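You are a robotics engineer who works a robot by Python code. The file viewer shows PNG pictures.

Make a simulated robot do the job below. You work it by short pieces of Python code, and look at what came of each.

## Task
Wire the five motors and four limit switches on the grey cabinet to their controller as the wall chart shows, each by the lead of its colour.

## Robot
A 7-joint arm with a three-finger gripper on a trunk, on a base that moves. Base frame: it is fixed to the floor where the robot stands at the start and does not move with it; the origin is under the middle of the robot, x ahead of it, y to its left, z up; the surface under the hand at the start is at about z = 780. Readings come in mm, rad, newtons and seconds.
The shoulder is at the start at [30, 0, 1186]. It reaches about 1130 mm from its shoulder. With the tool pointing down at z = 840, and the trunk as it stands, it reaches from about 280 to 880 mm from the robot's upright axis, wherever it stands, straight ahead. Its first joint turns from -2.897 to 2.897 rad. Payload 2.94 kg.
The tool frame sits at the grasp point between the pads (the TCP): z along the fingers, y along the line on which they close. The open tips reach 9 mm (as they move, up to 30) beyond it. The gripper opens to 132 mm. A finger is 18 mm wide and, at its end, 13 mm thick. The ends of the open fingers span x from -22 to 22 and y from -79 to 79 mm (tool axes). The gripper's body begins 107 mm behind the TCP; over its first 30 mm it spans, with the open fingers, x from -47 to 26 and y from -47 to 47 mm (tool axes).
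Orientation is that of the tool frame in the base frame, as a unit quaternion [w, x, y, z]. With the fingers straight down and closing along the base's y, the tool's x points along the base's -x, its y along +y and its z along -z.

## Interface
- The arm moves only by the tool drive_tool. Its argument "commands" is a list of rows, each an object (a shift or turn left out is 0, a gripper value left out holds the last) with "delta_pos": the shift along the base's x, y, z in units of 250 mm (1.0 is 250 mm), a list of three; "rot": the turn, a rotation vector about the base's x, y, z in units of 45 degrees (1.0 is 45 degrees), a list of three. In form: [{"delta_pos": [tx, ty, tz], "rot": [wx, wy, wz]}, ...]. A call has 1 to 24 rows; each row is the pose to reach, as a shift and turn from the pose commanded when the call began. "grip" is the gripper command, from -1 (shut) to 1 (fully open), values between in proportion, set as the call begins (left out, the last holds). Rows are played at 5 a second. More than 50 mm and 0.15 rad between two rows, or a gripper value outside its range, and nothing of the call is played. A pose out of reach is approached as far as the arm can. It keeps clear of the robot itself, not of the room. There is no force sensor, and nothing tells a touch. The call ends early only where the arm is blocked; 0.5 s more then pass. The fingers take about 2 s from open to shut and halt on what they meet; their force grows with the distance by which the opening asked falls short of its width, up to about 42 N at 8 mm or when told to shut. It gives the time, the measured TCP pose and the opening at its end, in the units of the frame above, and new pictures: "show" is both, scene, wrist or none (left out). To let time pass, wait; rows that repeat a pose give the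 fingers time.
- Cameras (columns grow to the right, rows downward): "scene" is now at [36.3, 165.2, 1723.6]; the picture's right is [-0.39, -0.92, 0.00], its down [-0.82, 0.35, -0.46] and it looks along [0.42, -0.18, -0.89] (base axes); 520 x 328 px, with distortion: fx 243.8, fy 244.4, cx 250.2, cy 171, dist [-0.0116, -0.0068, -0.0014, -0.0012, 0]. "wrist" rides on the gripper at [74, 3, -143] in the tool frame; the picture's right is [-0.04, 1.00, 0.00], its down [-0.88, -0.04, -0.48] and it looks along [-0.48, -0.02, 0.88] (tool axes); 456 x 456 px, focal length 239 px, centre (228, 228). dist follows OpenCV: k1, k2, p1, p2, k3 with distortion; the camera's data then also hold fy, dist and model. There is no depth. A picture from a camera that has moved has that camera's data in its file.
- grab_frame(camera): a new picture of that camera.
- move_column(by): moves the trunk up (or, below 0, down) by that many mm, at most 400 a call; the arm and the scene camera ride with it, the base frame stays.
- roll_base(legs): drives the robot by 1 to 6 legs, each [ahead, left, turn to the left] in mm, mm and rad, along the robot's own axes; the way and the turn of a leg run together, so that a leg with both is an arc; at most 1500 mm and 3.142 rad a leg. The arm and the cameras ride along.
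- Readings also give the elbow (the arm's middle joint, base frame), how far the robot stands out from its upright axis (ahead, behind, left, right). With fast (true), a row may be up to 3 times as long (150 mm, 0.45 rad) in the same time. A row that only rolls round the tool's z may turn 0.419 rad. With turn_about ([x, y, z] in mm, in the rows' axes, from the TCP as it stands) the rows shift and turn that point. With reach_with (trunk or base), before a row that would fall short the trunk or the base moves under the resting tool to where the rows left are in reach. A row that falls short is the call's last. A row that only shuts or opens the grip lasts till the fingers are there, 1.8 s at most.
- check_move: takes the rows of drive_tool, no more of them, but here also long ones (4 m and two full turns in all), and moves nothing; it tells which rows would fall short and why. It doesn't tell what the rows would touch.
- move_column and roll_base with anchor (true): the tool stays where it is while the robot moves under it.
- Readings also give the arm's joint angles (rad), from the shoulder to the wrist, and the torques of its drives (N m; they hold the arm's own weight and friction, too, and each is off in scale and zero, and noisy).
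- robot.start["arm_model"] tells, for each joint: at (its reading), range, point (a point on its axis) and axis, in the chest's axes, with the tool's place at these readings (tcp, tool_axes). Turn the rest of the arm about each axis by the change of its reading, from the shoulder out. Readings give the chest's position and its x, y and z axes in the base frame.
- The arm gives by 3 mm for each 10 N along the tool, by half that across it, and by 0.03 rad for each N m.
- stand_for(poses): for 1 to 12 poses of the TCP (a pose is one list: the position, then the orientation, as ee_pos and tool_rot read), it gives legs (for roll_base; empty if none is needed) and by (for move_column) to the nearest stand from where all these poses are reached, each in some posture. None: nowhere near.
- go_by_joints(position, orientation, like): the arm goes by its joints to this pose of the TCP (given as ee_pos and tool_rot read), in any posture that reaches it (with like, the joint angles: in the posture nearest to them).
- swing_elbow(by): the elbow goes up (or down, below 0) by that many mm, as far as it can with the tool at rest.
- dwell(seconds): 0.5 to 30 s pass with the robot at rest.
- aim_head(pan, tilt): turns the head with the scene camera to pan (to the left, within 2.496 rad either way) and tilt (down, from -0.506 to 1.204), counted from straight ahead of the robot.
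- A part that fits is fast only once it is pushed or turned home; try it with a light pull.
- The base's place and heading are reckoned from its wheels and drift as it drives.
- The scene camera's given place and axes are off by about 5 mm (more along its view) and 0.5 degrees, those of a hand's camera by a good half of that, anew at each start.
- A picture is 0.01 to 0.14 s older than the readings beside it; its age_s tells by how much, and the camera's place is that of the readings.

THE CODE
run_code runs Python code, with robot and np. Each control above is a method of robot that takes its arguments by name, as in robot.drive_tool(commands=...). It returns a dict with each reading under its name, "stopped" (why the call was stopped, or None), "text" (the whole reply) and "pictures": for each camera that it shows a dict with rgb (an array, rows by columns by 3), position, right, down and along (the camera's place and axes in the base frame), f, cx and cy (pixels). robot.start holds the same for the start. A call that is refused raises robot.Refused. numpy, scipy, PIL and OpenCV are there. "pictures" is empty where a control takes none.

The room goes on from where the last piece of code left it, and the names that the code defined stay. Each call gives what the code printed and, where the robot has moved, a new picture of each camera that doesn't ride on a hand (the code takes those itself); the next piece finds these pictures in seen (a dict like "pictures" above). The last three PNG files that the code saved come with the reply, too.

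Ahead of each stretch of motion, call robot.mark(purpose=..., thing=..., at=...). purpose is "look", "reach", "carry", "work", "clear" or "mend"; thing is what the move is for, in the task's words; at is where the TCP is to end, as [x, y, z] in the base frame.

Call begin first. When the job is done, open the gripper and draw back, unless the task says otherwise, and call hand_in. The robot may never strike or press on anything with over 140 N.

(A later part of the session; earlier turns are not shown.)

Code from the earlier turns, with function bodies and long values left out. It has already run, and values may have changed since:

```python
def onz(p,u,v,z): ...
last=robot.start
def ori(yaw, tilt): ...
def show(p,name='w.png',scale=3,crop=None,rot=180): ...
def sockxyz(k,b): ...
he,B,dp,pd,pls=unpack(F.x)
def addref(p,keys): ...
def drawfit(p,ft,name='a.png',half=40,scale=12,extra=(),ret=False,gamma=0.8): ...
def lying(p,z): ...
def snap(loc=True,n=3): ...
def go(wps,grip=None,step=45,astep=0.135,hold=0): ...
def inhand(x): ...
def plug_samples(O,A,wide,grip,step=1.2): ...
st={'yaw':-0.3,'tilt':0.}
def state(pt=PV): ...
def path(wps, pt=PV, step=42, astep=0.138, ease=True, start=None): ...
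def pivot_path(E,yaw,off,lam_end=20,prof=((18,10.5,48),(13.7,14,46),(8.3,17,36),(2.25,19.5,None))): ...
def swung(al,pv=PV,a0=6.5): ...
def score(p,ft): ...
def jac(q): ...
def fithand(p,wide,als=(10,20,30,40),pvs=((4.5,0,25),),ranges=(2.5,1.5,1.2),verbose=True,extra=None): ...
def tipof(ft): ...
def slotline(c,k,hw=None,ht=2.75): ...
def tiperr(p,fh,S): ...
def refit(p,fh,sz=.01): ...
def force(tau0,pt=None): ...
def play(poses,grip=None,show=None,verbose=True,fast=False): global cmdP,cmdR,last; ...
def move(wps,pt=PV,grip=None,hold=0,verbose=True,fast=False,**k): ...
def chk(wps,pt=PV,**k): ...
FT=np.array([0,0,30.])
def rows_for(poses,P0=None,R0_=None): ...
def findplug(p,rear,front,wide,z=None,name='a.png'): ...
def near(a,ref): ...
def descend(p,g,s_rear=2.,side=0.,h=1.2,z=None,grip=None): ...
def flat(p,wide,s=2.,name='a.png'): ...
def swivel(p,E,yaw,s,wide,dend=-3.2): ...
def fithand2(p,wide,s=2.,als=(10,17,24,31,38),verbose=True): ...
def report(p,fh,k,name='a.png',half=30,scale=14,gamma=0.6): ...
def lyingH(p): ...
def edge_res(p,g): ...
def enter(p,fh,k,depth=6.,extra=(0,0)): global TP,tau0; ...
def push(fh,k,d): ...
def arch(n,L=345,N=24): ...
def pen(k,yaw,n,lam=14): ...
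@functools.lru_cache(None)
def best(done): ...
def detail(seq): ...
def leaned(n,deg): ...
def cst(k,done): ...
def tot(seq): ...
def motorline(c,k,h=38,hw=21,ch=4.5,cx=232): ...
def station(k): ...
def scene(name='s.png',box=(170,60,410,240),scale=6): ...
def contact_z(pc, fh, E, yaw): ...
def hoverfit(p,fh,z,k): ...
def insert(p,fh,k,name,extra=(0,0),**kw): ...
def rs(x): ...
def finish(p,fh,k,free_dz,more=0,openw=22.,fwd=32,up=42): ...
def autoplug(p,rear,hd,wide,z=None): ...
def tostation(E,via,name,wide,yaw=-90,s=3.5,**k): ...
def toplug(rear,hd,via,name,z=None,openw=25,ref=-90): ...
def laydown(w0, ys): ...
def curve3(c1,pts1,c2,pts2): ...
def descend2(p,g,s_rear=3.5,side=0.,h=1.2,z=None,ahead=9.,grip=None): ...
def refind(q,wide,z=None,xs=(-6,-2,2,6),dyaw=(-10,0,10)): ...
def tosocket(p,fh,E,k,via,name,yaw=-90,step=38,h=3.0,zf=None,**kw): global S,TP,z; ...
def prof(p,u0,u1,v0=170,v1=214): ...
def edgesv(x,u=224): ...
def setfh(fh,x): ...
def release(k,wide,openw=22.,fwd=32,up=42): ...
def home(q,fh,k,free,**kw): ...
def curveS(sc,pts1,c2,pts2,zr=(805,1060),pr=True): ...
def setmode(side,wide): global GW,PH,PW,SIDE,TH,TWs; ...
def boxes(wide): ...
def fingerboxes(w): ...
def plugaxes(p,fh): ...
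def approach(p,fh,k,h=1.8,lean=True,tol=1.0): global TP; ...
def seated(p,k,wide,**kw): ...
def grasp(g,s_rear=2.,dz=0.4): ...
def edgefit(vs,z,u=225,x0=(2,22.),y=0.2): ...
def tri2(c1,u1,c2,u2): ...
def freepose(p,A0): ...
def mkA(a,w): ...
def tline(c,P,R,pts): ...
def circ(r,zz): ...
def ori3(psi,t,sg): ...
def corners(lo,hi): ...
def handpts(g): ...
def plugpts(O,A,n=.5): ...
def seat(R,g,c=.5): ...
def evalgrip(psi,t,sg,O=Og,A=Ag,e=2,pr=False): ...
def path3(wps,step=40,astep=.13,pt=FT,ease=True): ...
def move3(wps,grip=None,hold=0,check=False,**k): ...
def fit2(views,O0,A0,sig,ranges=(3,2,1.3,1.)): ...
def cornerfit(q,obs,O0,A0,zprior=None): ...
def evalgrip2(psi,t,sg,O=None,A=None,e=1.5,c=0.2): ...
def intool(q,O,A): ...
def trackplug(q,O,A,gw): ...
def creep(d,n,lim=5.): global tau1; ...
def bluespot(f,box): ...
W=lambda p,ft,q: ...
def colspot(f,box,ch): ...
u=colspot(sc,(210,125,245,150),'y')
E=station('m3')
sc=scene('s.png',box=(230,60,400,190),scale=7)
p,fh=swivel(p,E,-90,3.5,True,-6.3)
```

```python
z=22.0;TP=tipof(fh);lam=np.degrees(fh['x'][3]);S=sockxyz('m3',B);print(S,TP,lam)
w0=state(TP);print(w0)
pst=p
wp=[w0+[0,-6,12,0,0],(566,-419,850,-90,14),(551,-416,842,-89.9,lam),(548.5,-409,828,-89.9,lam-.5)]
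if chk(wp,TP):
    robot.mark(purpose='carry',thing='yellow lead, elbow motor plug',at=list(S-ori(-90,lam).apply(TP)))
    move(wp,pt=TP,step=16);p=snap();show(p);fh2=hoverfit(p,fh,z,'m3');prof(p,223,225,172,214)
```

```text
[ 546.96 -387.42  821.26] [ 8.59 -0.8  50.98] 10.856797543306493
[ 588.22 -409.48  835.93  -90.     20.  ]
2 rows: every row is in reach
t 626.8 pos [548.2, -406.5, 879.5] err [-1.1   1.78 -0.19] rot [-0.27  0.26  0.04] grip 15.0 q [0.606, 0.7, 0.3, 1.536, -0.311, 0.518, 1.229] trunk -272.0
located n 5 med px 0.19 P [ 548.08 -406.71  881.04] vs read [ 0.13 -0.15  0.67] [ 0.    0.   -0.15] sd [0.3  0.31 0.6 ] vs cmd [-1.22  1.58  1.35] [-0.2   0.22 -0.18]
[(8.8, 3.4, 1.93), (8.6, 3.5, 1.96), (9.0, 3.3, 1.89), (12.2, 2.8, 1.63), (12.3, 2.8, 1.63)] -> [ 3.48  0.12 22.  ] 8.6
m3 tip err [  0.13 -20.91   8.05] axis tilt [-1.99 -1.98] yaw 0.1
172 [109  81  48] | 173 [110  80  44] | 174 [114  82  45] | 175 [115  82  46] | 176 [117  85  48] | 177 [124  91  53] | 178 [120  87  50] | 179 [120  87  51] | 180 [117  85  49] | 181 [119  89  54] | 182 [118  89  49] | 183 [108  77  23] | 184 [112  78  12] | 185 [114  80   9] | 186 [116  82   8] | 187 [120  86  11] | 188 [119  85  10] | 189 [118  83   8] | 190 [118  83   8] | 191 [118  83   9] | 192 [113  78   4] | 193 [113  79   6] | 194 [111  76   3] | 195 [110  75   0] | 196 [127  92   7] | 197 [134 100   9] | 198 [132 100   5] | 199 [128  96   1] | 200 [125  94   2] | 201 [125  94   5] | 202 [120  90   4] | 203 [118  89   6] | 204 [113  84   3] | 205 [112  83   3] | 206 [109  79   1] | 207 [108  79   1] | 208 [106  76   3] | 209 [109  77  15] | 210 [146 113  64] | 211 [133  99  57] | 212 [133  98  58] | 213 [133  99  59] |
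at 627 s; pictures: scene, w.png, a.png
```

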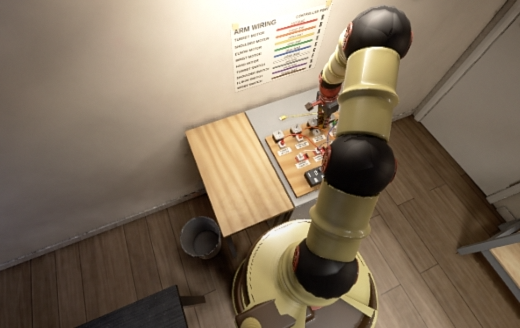

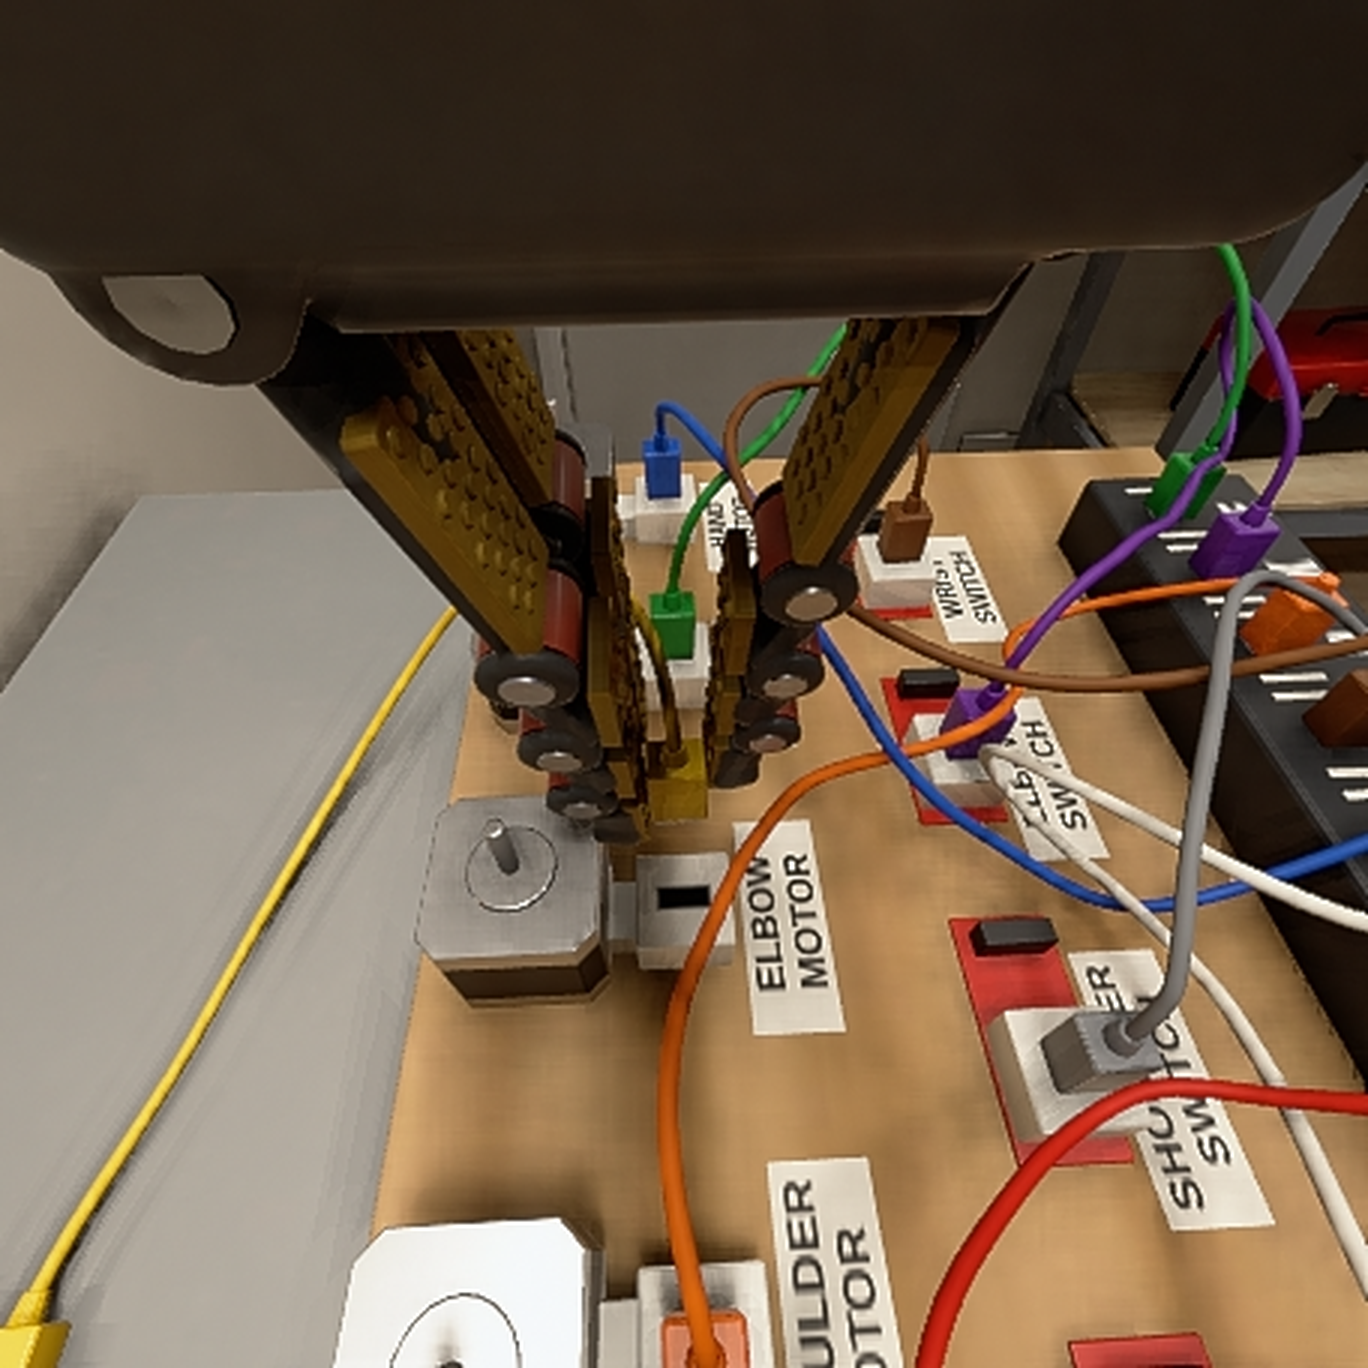

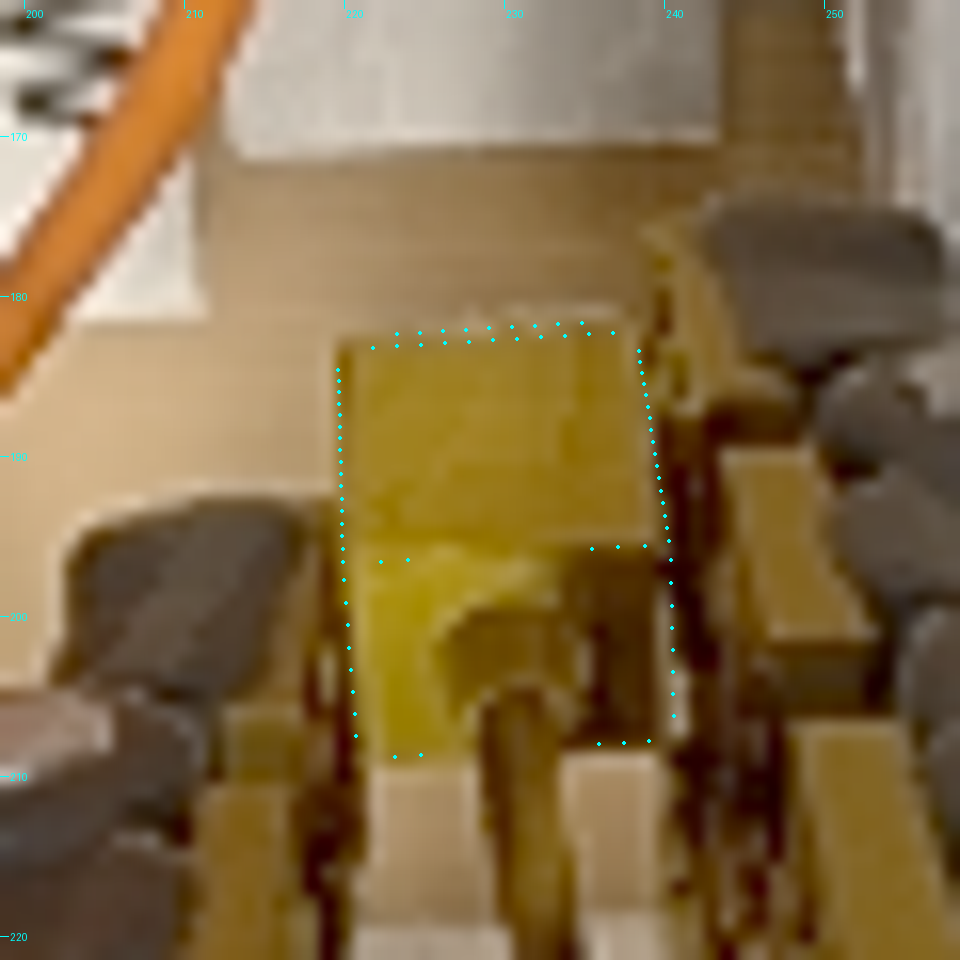

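```python
for zz in (20.6,21.5,22.3):
    x=edgefit([np.nan,182.75,195.8,209.35],zz,u=224)
    f=setfh(fh2,[x[0],0.15,zz,np.radians(x[1]),0,0]);print('   tip',tipof(f),'err',tiperr(p,f,S),edgesv(f['x'],224))
print(tipof(fh),tipof(fh2))
```

```text
z 20.6 x,alpha [4.14 7.44] res [ 0.1   0.25 -0.36]
   tip [ 7.97  0.15 49.86] err [  1.08 -20.59   9.32] [182.48 182.85 196.05 208.99]
z 21.5 x,alpha [3.78 7.63] res [ 0.12  0.28 -0.42]
   tip [ 7.7   0.15 50.74] err [  1.08 -21.01   8.49] [182.46 182.87 196.08 208.93]
z 22.3 x,alpha [3.46 7.8 ] res [ 0.13  0.32 -0.47]
   tip [ 7.46  0.15 51.53] err [  1.07 -21.39   7.76] [182.45 182.88 196.12 208.88]
[ 8.59 -0.8  50.98] [ 7.88 -0.79 51.16]
at 627 s; pictures: none, as the robot has not moved
```

```python
fh=fh2
p=approach(p,fh,'m3',h=1.9);report(p,fh,'m3',scale=16);show(p);prof(p,223,225,172,214)
```

```text
t 628.7 pos [547.8, -388.2, 875.2] err [-1.37  0.95  1.64] rot [-0.21  0.33 -0.04] grip 15.0 q [0.593, 0.698, 0.304, 1.548, -0.253, 0.518, 1.192] trunk -272.0
located n 3 med px 0.15 P [ 548.21 -388.59  875.28] vs read [0.53 0.02 0.18] [-0.01 -0.01 -0.06] sd [0.34 0.34 0.72] vs cmd [-0.96  0.56  1.73] [-0.2   0.17 -0.19]
m3 tip err [ 0.31 -1.02  2.27] axis tilt [-1.94 -0.01] yaw 0.2
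172 [143  71  29] | 173 [147  92  59] | 174 [155 116  92] | 175 [156 130 112] | 176 [155 139 124] | 177 [138 127 114] | 178 [138 131 120] | 179 [62 57 50] | 180 [4 0 0] | 181 [27 14  0] | 182 [125 101  65] | 183 [120  86  27] | 184 [120  82   8] | 185 [122  85   5] | 186 [123  85   4] | 187 [126  87   6] | 188 [126  87   6] | 189 [122  83   3] | 190 [122  83   5] | 191 [121  83   7] | 192 [112  74   2] | 193 [108  71   2] | 194 [104  68   0] | 195 [99 64  0] | 196 [114  80   2] | 197 [132  99  14] | 198 [132 100   9] | 199 [128  97   2] | 200 [129  97   3] | 201 [128  98   5] | 202 [128  97   8] | 203 [124  93   6] | 204 [120  90   4] | 205 [124  93   6] | 206 [122  92   4] | 207 [121  90   4] | 208 [119  89   7] | 209 [118  86  18] | 210 [137 104  53] | 211 [136 101  59] | 212 [136 101  61] | 213 [139 104  63] |
at 629 s; pictures: scene, a.png, w.png
```

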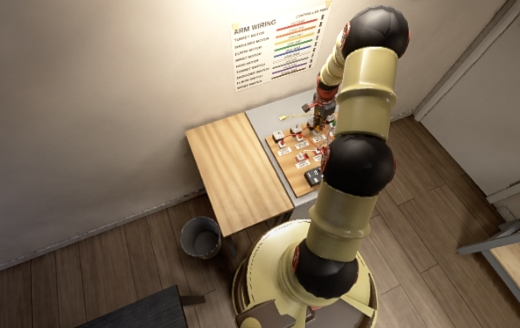

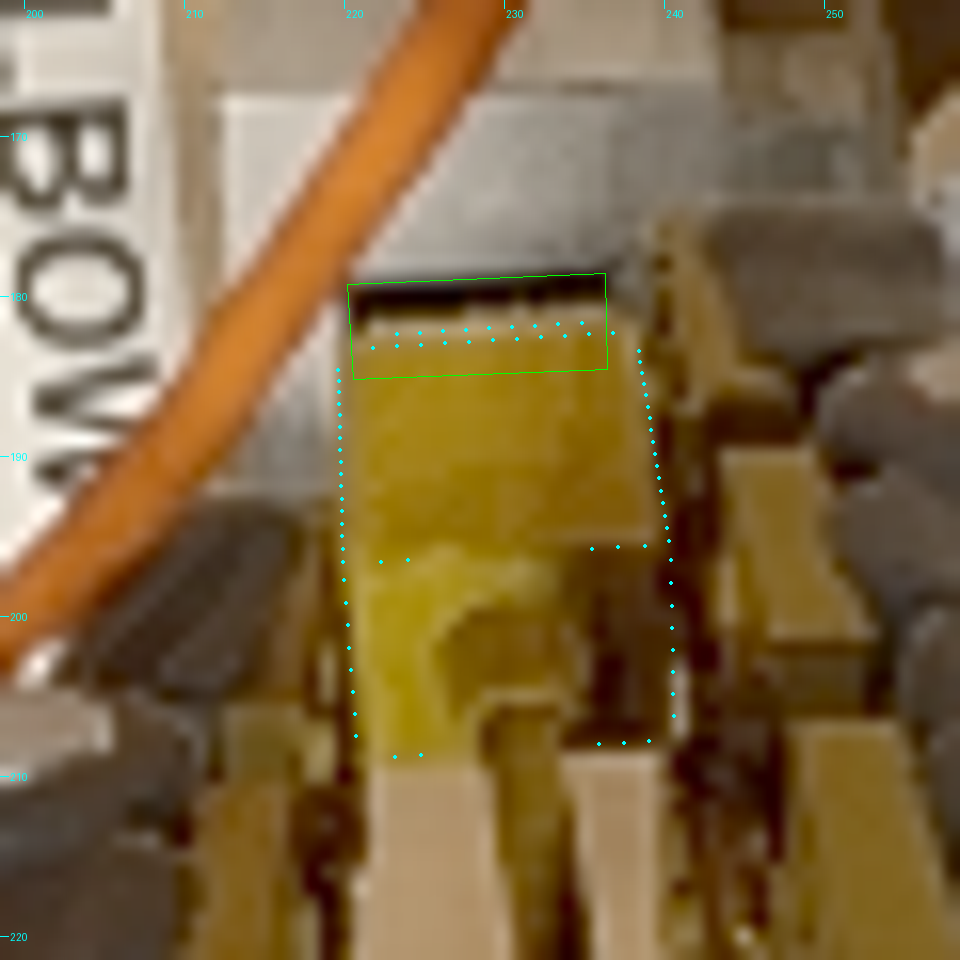

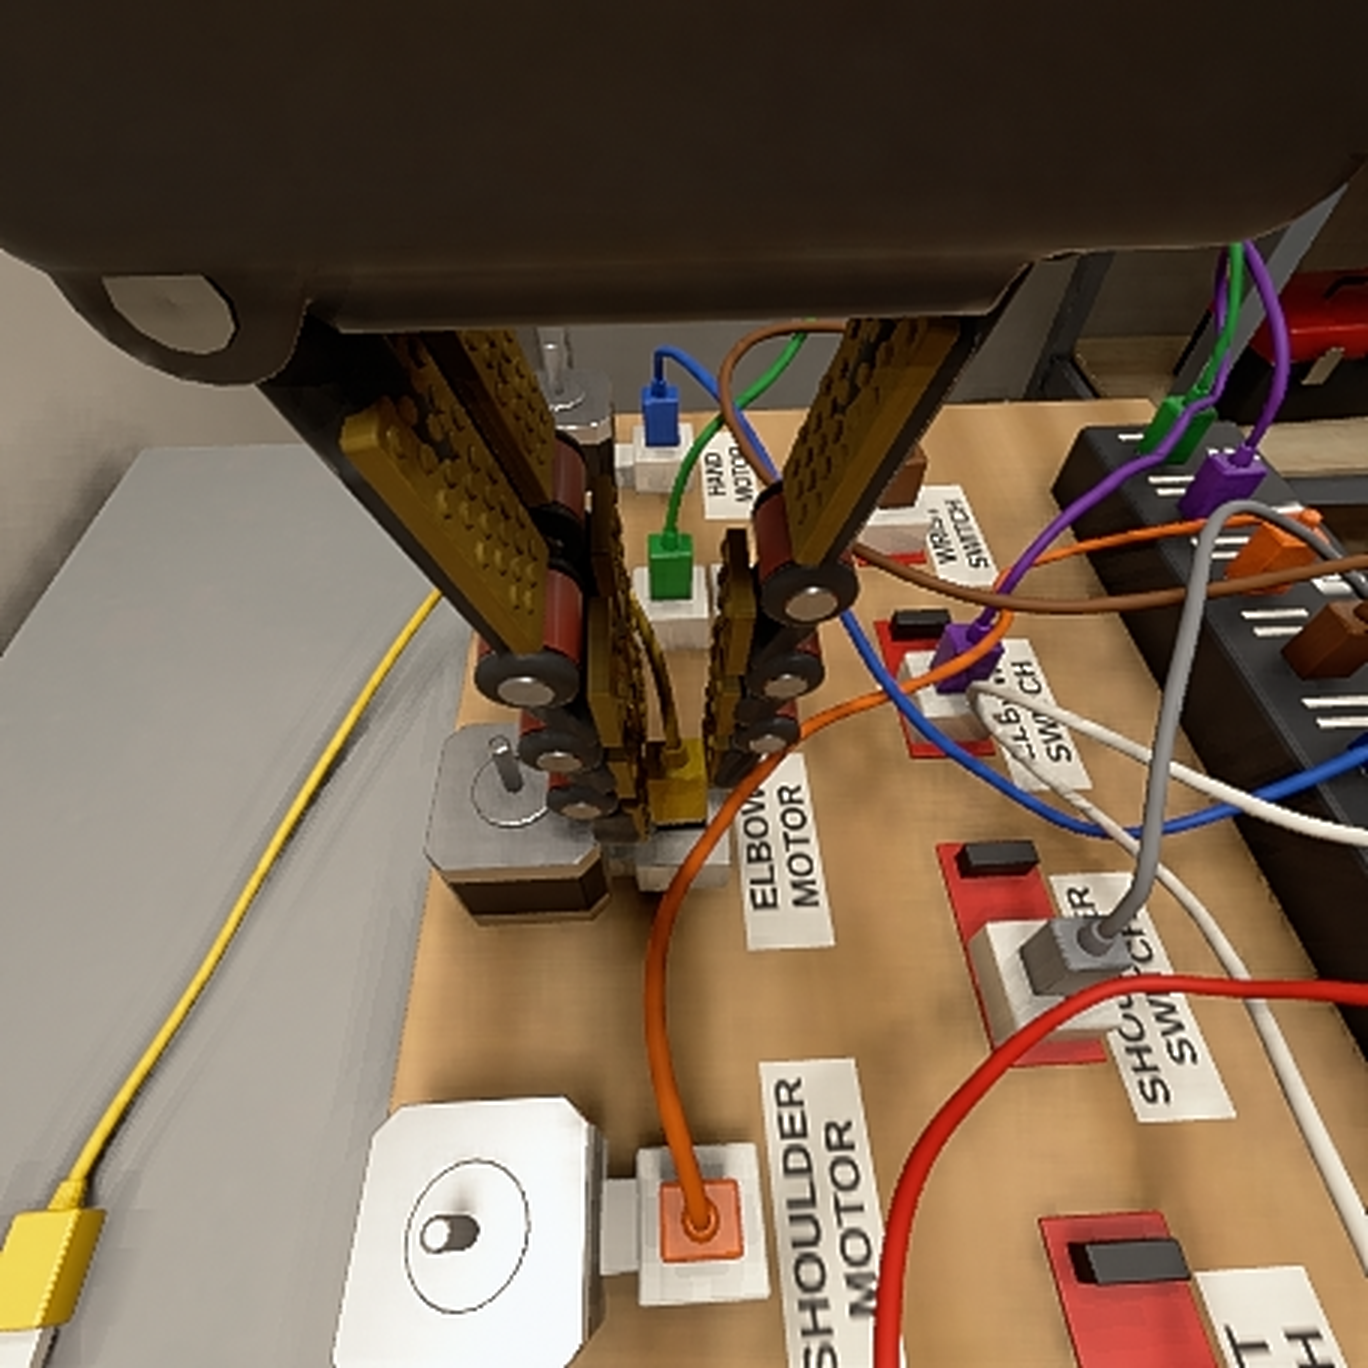

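```python
for zz in (21.0,22.0,22.6):
    x=edgefit([181.45,182.75,196.15,209.35],zz,u=224)
    xx=np.array(fh['x']);xx[0]=x[0];xx[2]=zz;xx[3]=np.radians(x[1])
    f=setfh(fh,xx);print('   tip',tipof(f),'err',tiperr(p,f,S),edgesv(f['x'],224))
print(fh['x'],edgesv(fh['x'],224))
a=p['rgb'][176:186,216:242].astype(int).mean(2)
np.set_printoptions(linewidth=220);print(np.arange(216,242));print(a.round().astype(int))
```

```text
z 21.0 x,alpha [3.78 9.28] res [ 0.29 -0.32  0.29 -0.27]
   tip [ 8.54 -0.79 50.11] err [ 0.31 -0.21  3.21] [181.85 182.54 196.57 209.24]
z 22.0 x,alpha [3.38 9.48] res [ 0.29 -0.29  0.33 -0.33]
   tip [ 8.23 -0.79 51.09] err [ 0.31 -0.66  2.29] [181.85 182.57 196.61 209.17]
z 22.6 x,alpha [3.14 9.6 ] res [ 0.28 -0.28  0.35 -0.37]
   tip [ 8.05 -0.79 51.68] err [ 0.31 -0.93  1.73] [181.84 182.58 196.63 209.14]
[ 3.48  0.12 22.    0.15 -0.01  0.03] [182.21 182.78 196.42 209.11]
[216 217 218 219 220 221 222 223 224 225 226 227 228 229 230 231 232 233 234 235 236 237 238 239 240 241]
[[ 70  75  87  90  82  70  90 154 133 131 128 118 112 106 100  98  92  87  80  64  61  66  64  78  42  54]
 [ 73  84  84  83  68  63 139 133 125 121 119 114 108 100  91  88  72  64  74  55  60  58  46  59  48  56]
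 [ 84  89  86  80  67 114 146 138 130 121 120 115 106  99  94  82  76  59  56  56  38  27  50  36  17  55]
 [ 86  85  79  73  47  75  69  63  56  50  46  39  31  26  21  15   9   4   2   3   3  39  59  41  44  53]
 [ 90  82  72  69  41   8   3   2   1   1   1   1   3   2   2   8   2   7   6  10  10  28  40  44  22  47]
 [ 86  73  69 129  69   5  14  11  14  15  14  18  54  48  44  74  43  65  66  81  76  46  36  38  17  45]
 [ 83  61  92 171  74  27 101  87  99 104  98 102 111 103  95  80  87  77  72  63  60  62  68  35  12  51]
 [ 74  64 163 156  78  81  80  77  77  78  76  78  76  72  66  64  59  60  65  49  52  55  82  24  29  41]
 [ 69 144 148 155  77  69  70  71  69  70  69  73  72  71  63  63  58  61  59  51  51  53  74  23  22  23]
 [102 142 137 151  73  67  69  69  68  75  70  74  72  66  62  62  57  63  61  49  53  51  65  49  27  20]]
at 629 s; pictures: none, as the robot has not moved
```

```python
xx=np.array(fh['x']);xx[0]=3.36;xx[3]=np.radians(9.6);fh=setfh(fh,xx)
p,ok=insert(p,fh,'m3','yellow lead, elbow motor plug',openw=21,fwd=None,up=55);print(ok)
if ok:
    for k in ('m2','m4'):
        try: seated(p,k,True)
        except Exception as e: print(k,e)
```

```text
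located n 3 med px 0.17 P [ 548.05 -387.85  870.26] vs read [ 0.11 -0.06  0.26] [-0.01 -0.   -0.07] sd [0.33 0.34 0.7 ] vs cmd [-0.81  0.68  5.5 ] [ 0.01  0.19 -0.18]
m3 tip err [ 0.13  0.31 -2.73] axis tilt [-1.96  1.22] yaw 0.2
F [-1.77  2.36  7.61]
located n 3 med px 0.13 P [ 547.55 -387.72  865.29] vs read [ 0.02 -0.    0.27] [-0.01  0.   -0.05] sd [0.32 0.32 0.7 ] vs cmd [-1.31  0.81 11.2 ] [-0.1  -0.06 -0.22]
m3 tip err [-0.14  0.34 -7.7 ] axis tilt [-1.71  1.11] yaw 0.2
F [-2.73  3.01 19.58]
located n 3 med px 0.18 P [ 547.53 -387.84  865.3 ] vs read [-0.01 -0.03  0.16] [-0.01 -0.01 -0.07] sd [0.32 0.33 0.7 ] vs cmd [-1.33  0.7   0.24] [ 0.03  0.05 -0.22]
m3 tip err [-0.26  0.35 -7.69] axis tilt [-1.81  1.24] yaw 0.2
F [ 1.55  1.62 -3.63]
t 634.6 pos [547.0, -381.2, 921.6] err [-0.65 -0.69  2.62] rot [-0.05 -0.   -0.1 ] grip 19.1 q [0.586, 0.616, 0.291, 1.585, -0.225, 0.574, 1.169] trunk -272.0
located n 5 med px 0.13 P [ 546.29 -380.28  921.48] vs read [-0.52  1.13  0.04] [ 0.06 -0.    0.02] sd [0.86 0.69 0.99] vs cmd [-1.36  0.23  2.51] [ 0.01  0.01 -0.08]
m3 seat offset [-0.06  0.02 -0.94] tilt [0.34 0.66] sd [0.21 0.19 0.68] rms 0.16
True
m2 seat offset [-0.04  0.07 -0.85] tilt [-1.85 -0.47] sd [0.27 0.19 1.6 ] rms 0.11
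m4 seat offset [-0.18 -0.02 -0.19] tilt [-0.64 -1.01] sd [0.21 0.2  0.45] rms 0.20
at 635 s; pictures: scene, a.png, b.png, w.png
```

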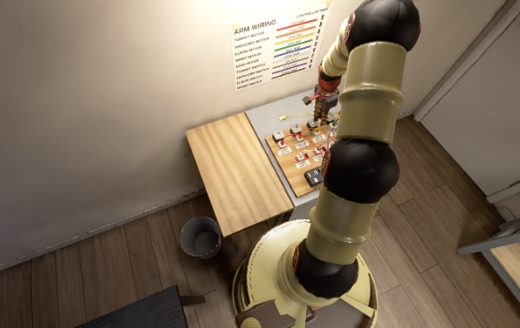

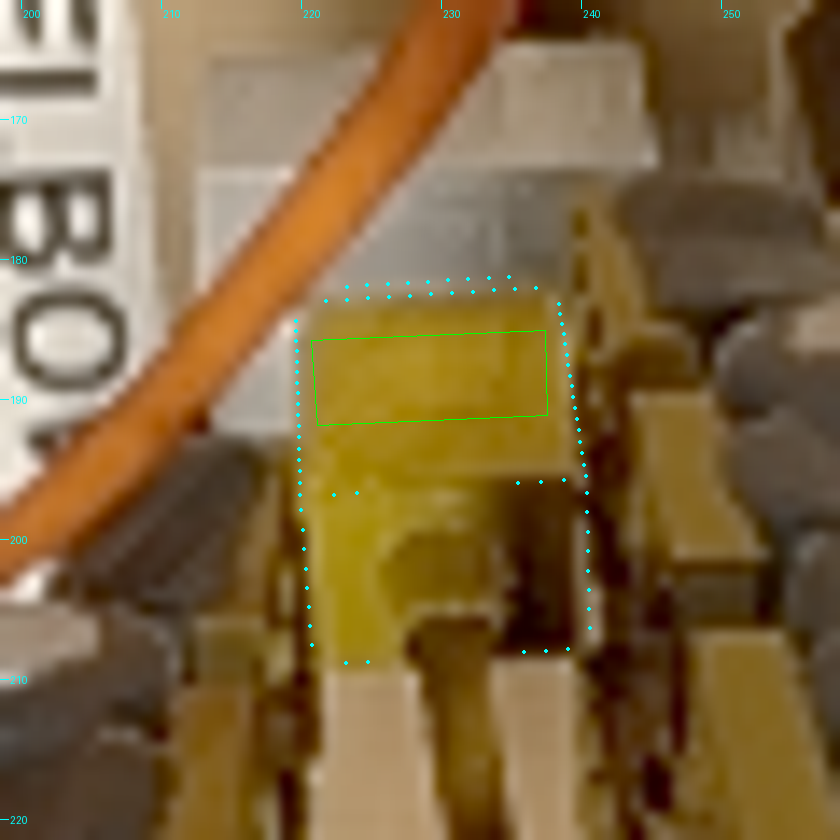

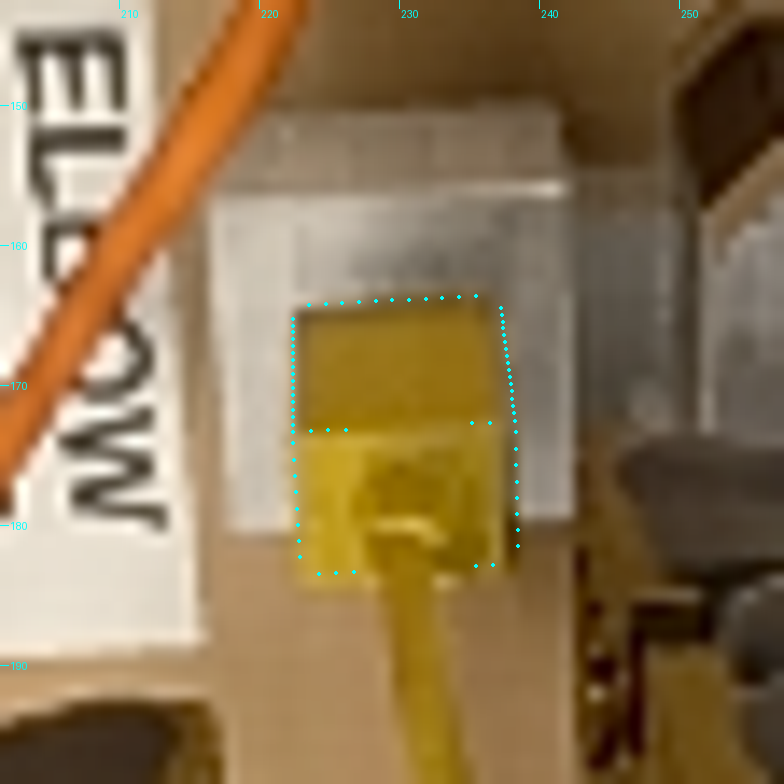

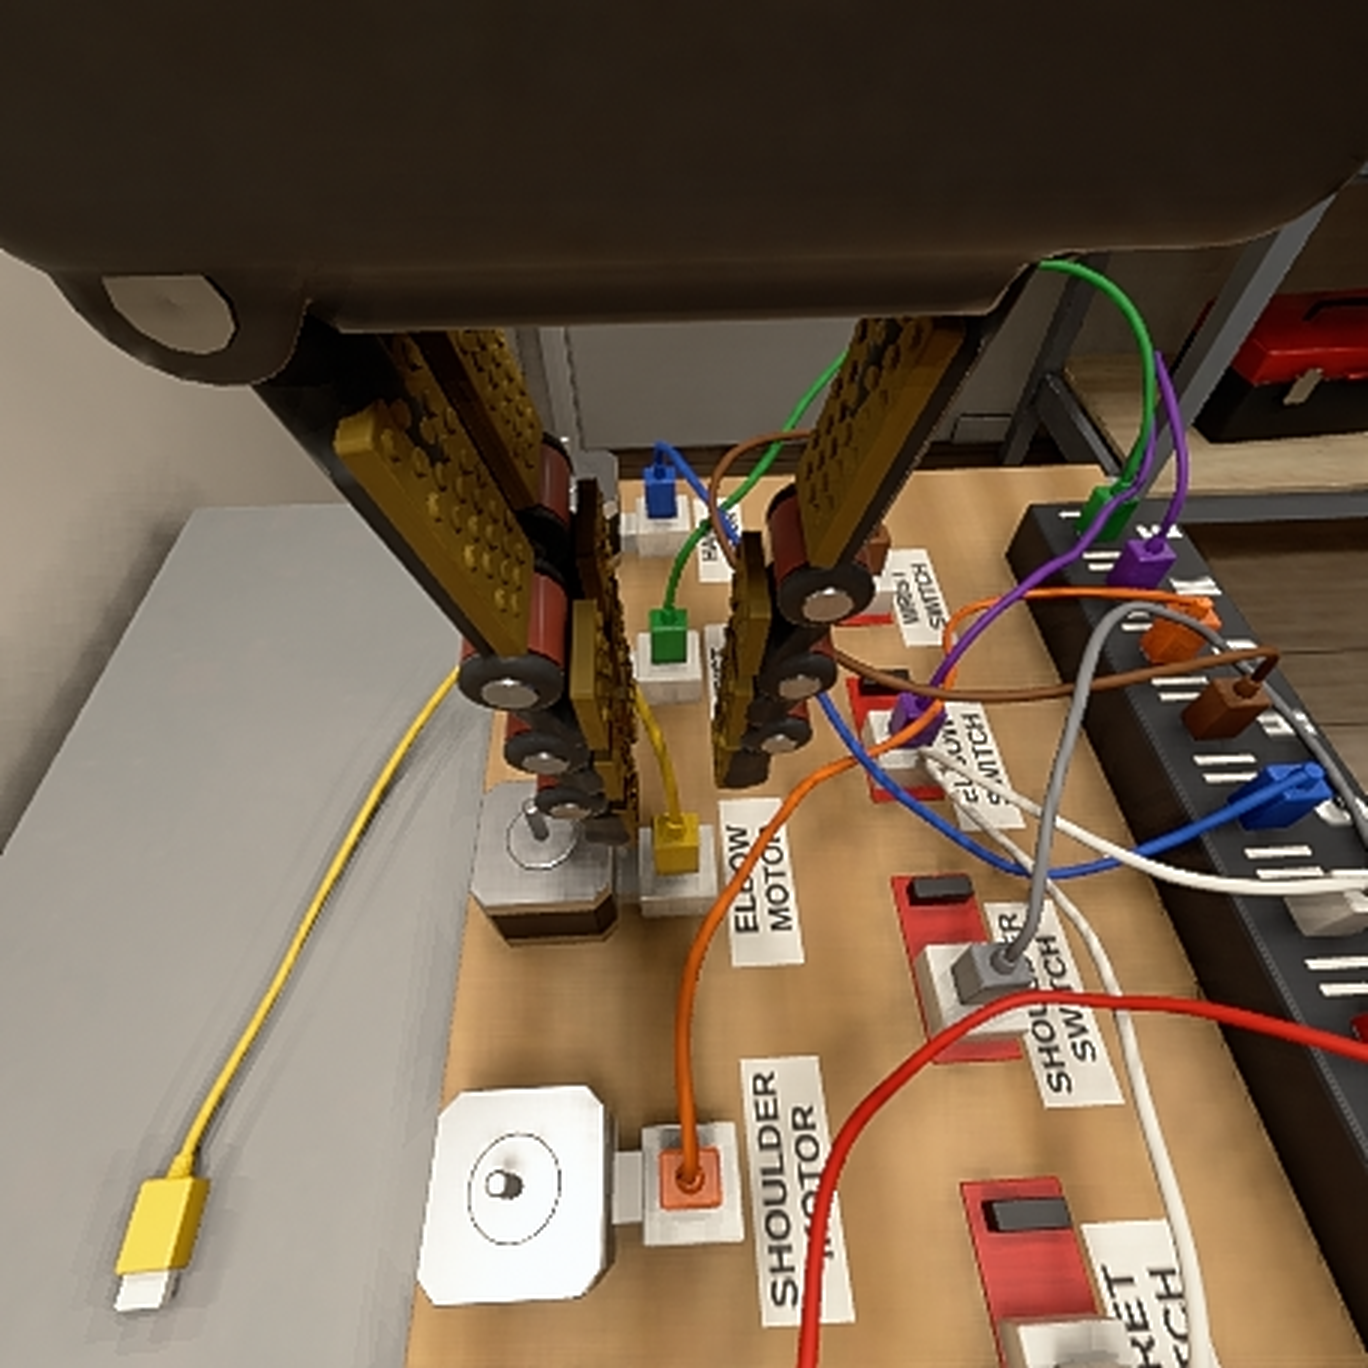

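```python
g=findplug(p,(170,1180),(146,1272),True)
print(state(FT))
```

```text
plug rear [ 702.44 -305.46] heading 91.8 dz 0.1 rms 0.20
[ 547.66 -384.89  889.3   -89.9     8.38]
at 635 s; pictures: a.png
```

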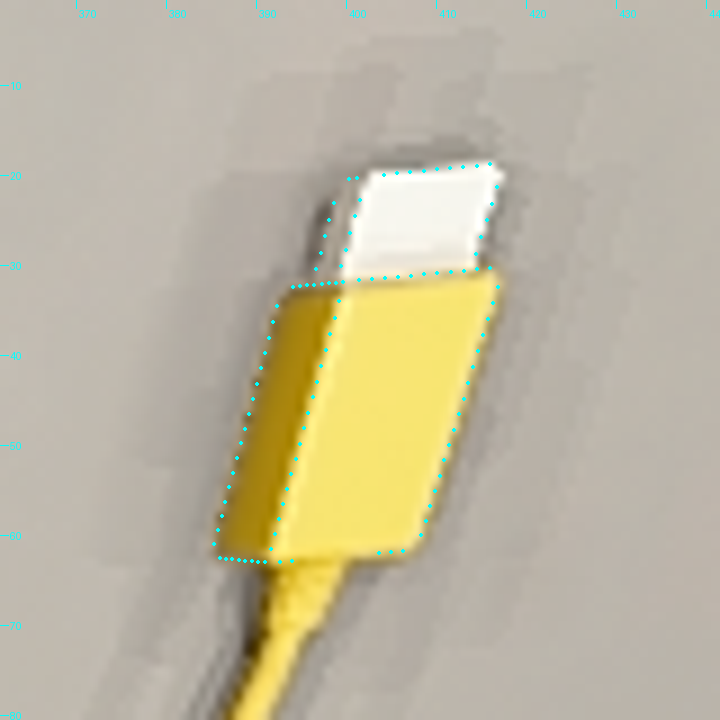

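```python
rear=g['x'][:2].copy();hd=np.degrees(g['x'][2])
p=toplug(rear,hd,[(566,-362,906,-90,7),(650,-325,893,-89,3),(698,-311,848,-88.3,0)],'yellow lead, controller plug',ref=-90)
g=autoplug(p,rear,hd,True)
```

```text
7 rows: every row is in reach
t 636.6 pos [699.9, -309.2, 843.6] err [-4.15 -0.24  0.4 ] rot [-0.33  0.16 -0.19] grip 25.1 q [0.431, 0.983, 0.199, 1.168, -0.007, 0.785, 1.119] trunk -272.0
located n 1 med px 0.04 P [ 700.43 -308.91  843.43] vs read [ 0.27 -0.09 -0.2 ] [ 0.   -0.01  0.01] sd [1.05 0.93 1.06] vs cmd [-3.62  0.05  0.23] [-0.3   0.14 -0.27]
plug rear [ 702.63 -306.77] heading 92.2 dz -0.5 rms 0.33 89
at 637 s; pictures: scene, w.png, a.png
```

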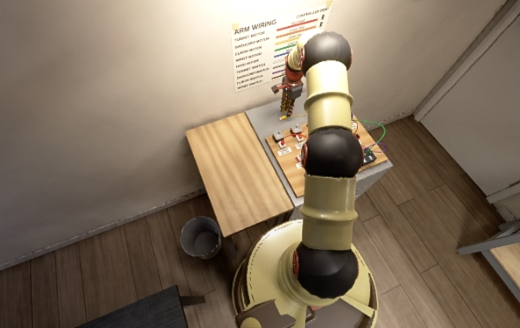

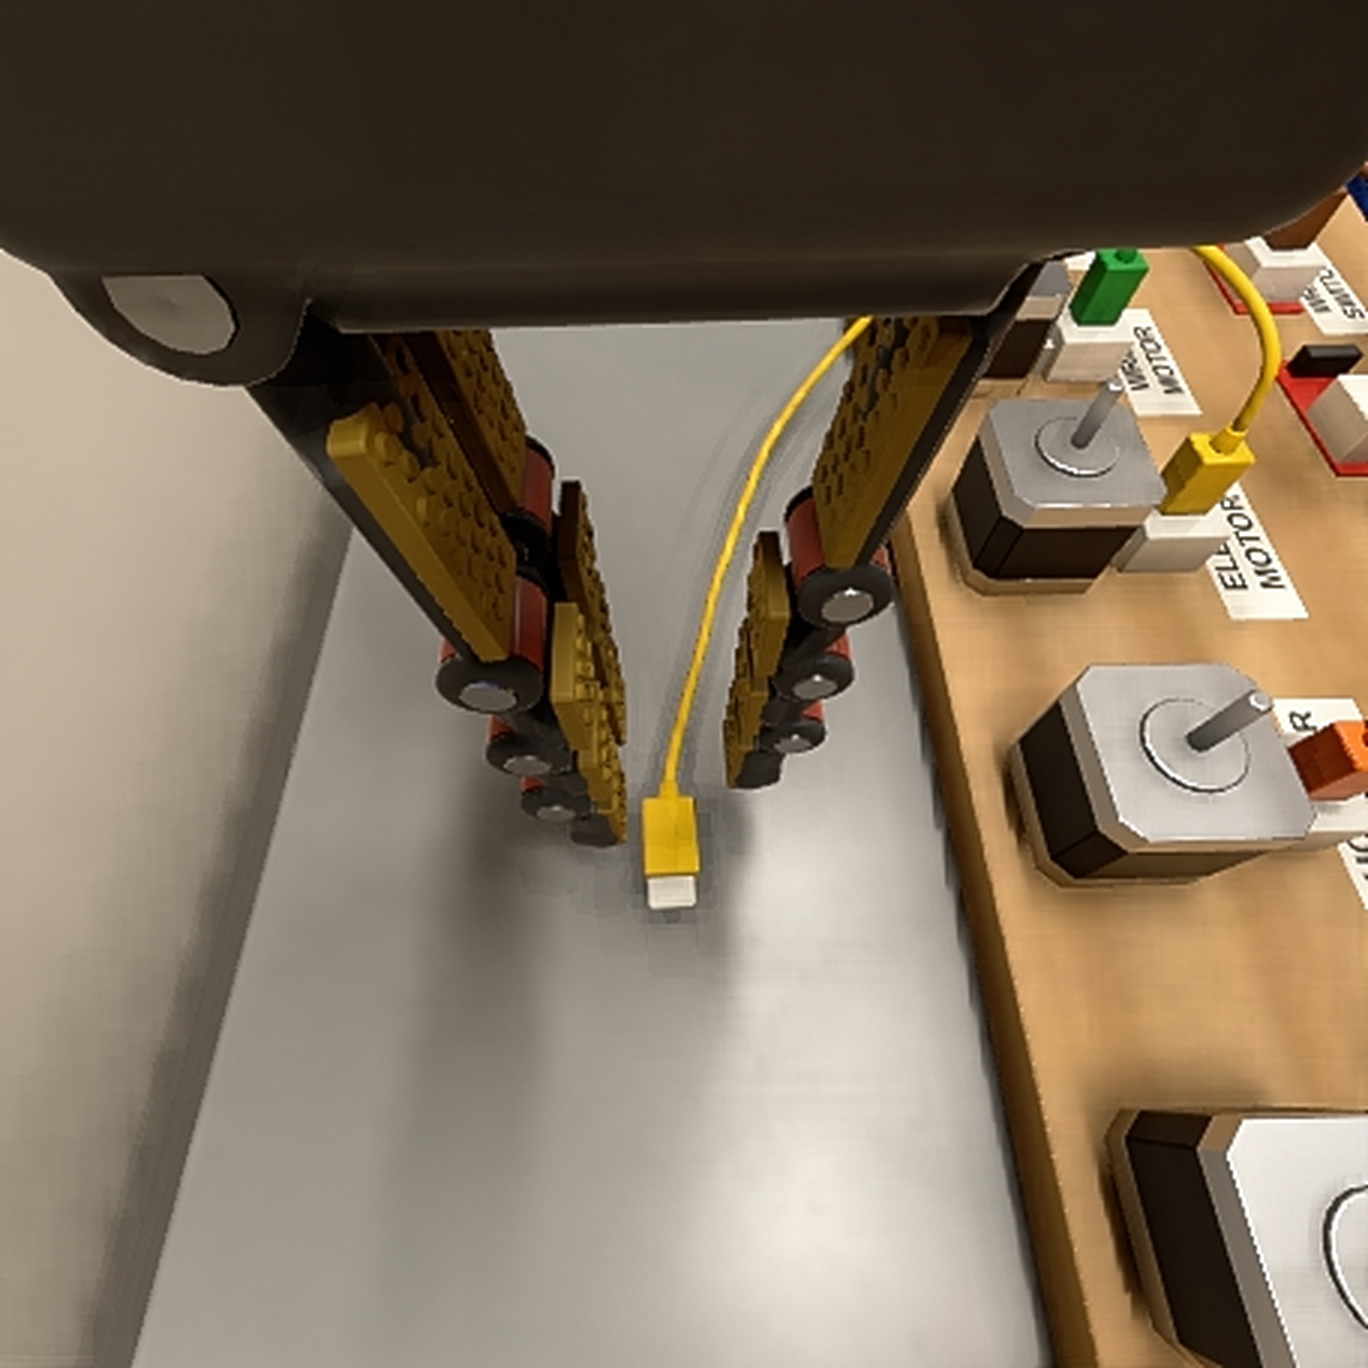

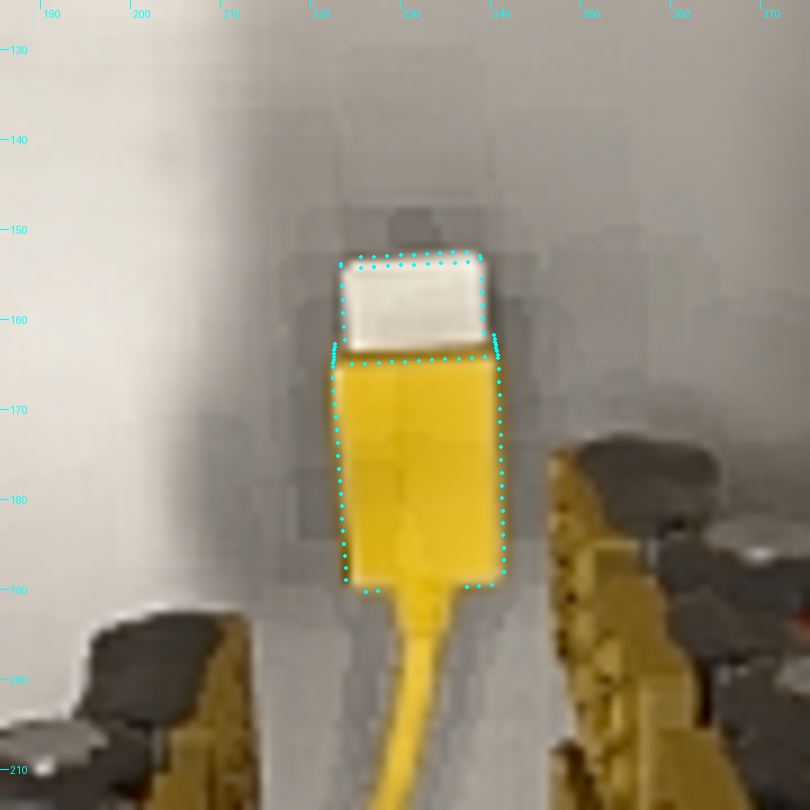

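```python
p,g=descend(p,g,3.5,0,1.6)
```

```text
t 637.5 pos [703.7, -309.4, 814.5] err [-2.75  0.77  1.93] rot [-0.17  0.16 -0.06] grip 25.1 q [0.431, 1.033, 0.204, 1.133, -0.007, 0.766, 1.108] trunk -272.0
no board patches; P [ 703.73 -309.78  814.53] vs cmd [-2.72  0.39  1.97]
in tool [ 2.64  0.22 28.37] yaw err -0.5 rms 0.18 tip height 3.3 [-0.25, -40.37, -24.29, -9.28, 0.02, 0.08, -0.13]
at 637 s; pictures: scene, b.png
```

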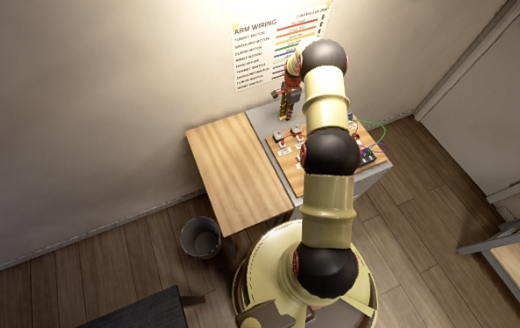

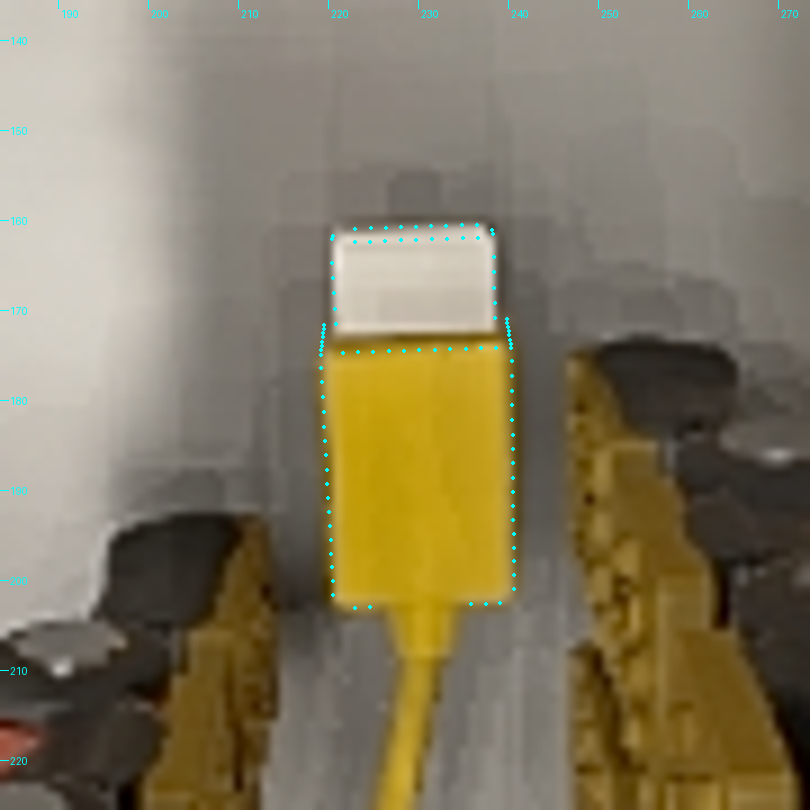

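```python
grasp(g,3.5,-2.1)
print(last['grip_width'])
if 13.5<last['grip_width']<16.5:
    E=station('m1');print(E);w0=state()
    p,fh=tostation(E,[w0+[-3,6,38,0,0],(668,E[1]-42,893,-90,14),(617,E[1]-28,914,-90,36)],'yellow lead, controller plug',True,step=26)
    sc=scene('s.png',box=(230,60,400,190),scale=7)
```

```text
t 638.6 pos [704.7, -311.3, 810.8] err [-2.01 -0.27  0.33] rot [-0.17  0.32 -0.06] grip 14.9 q [0.431, 1.045, 0.201, 1.121, -0.005, 0.773, 1.108] trunk -272.0
14.9
[ 588.62 -228.32  841.58]
10 rows: every row is in reach
t 642.1 pos [589.0, -242.6, 874.5] err [-1.12 -1.28  2.56] rot [ 0.05  0.19 -0.17] grip 15.3 q [0.077, 0.628, 0.611, 1.503, -1.299, 0.878, 2.616] trunk -272.0
located n 1 med px 0.03 P [ 588.17 -241.72  873.88] vs read [-0.28  0.6  -0.36] [ 0.01 -0.   -0.01] sd [0.73 0.93 1.04] vs cmd [-1.95 -0.4   1.94] [ 0.03  0.13 -0.12]
in hand [ 4.35  0.15 25.01] 90.9 rms 0.40
pivot at [ -0.53 -27.39  10.93]
at 642 s; pictures: scene, w.png, a.png, s.png
```

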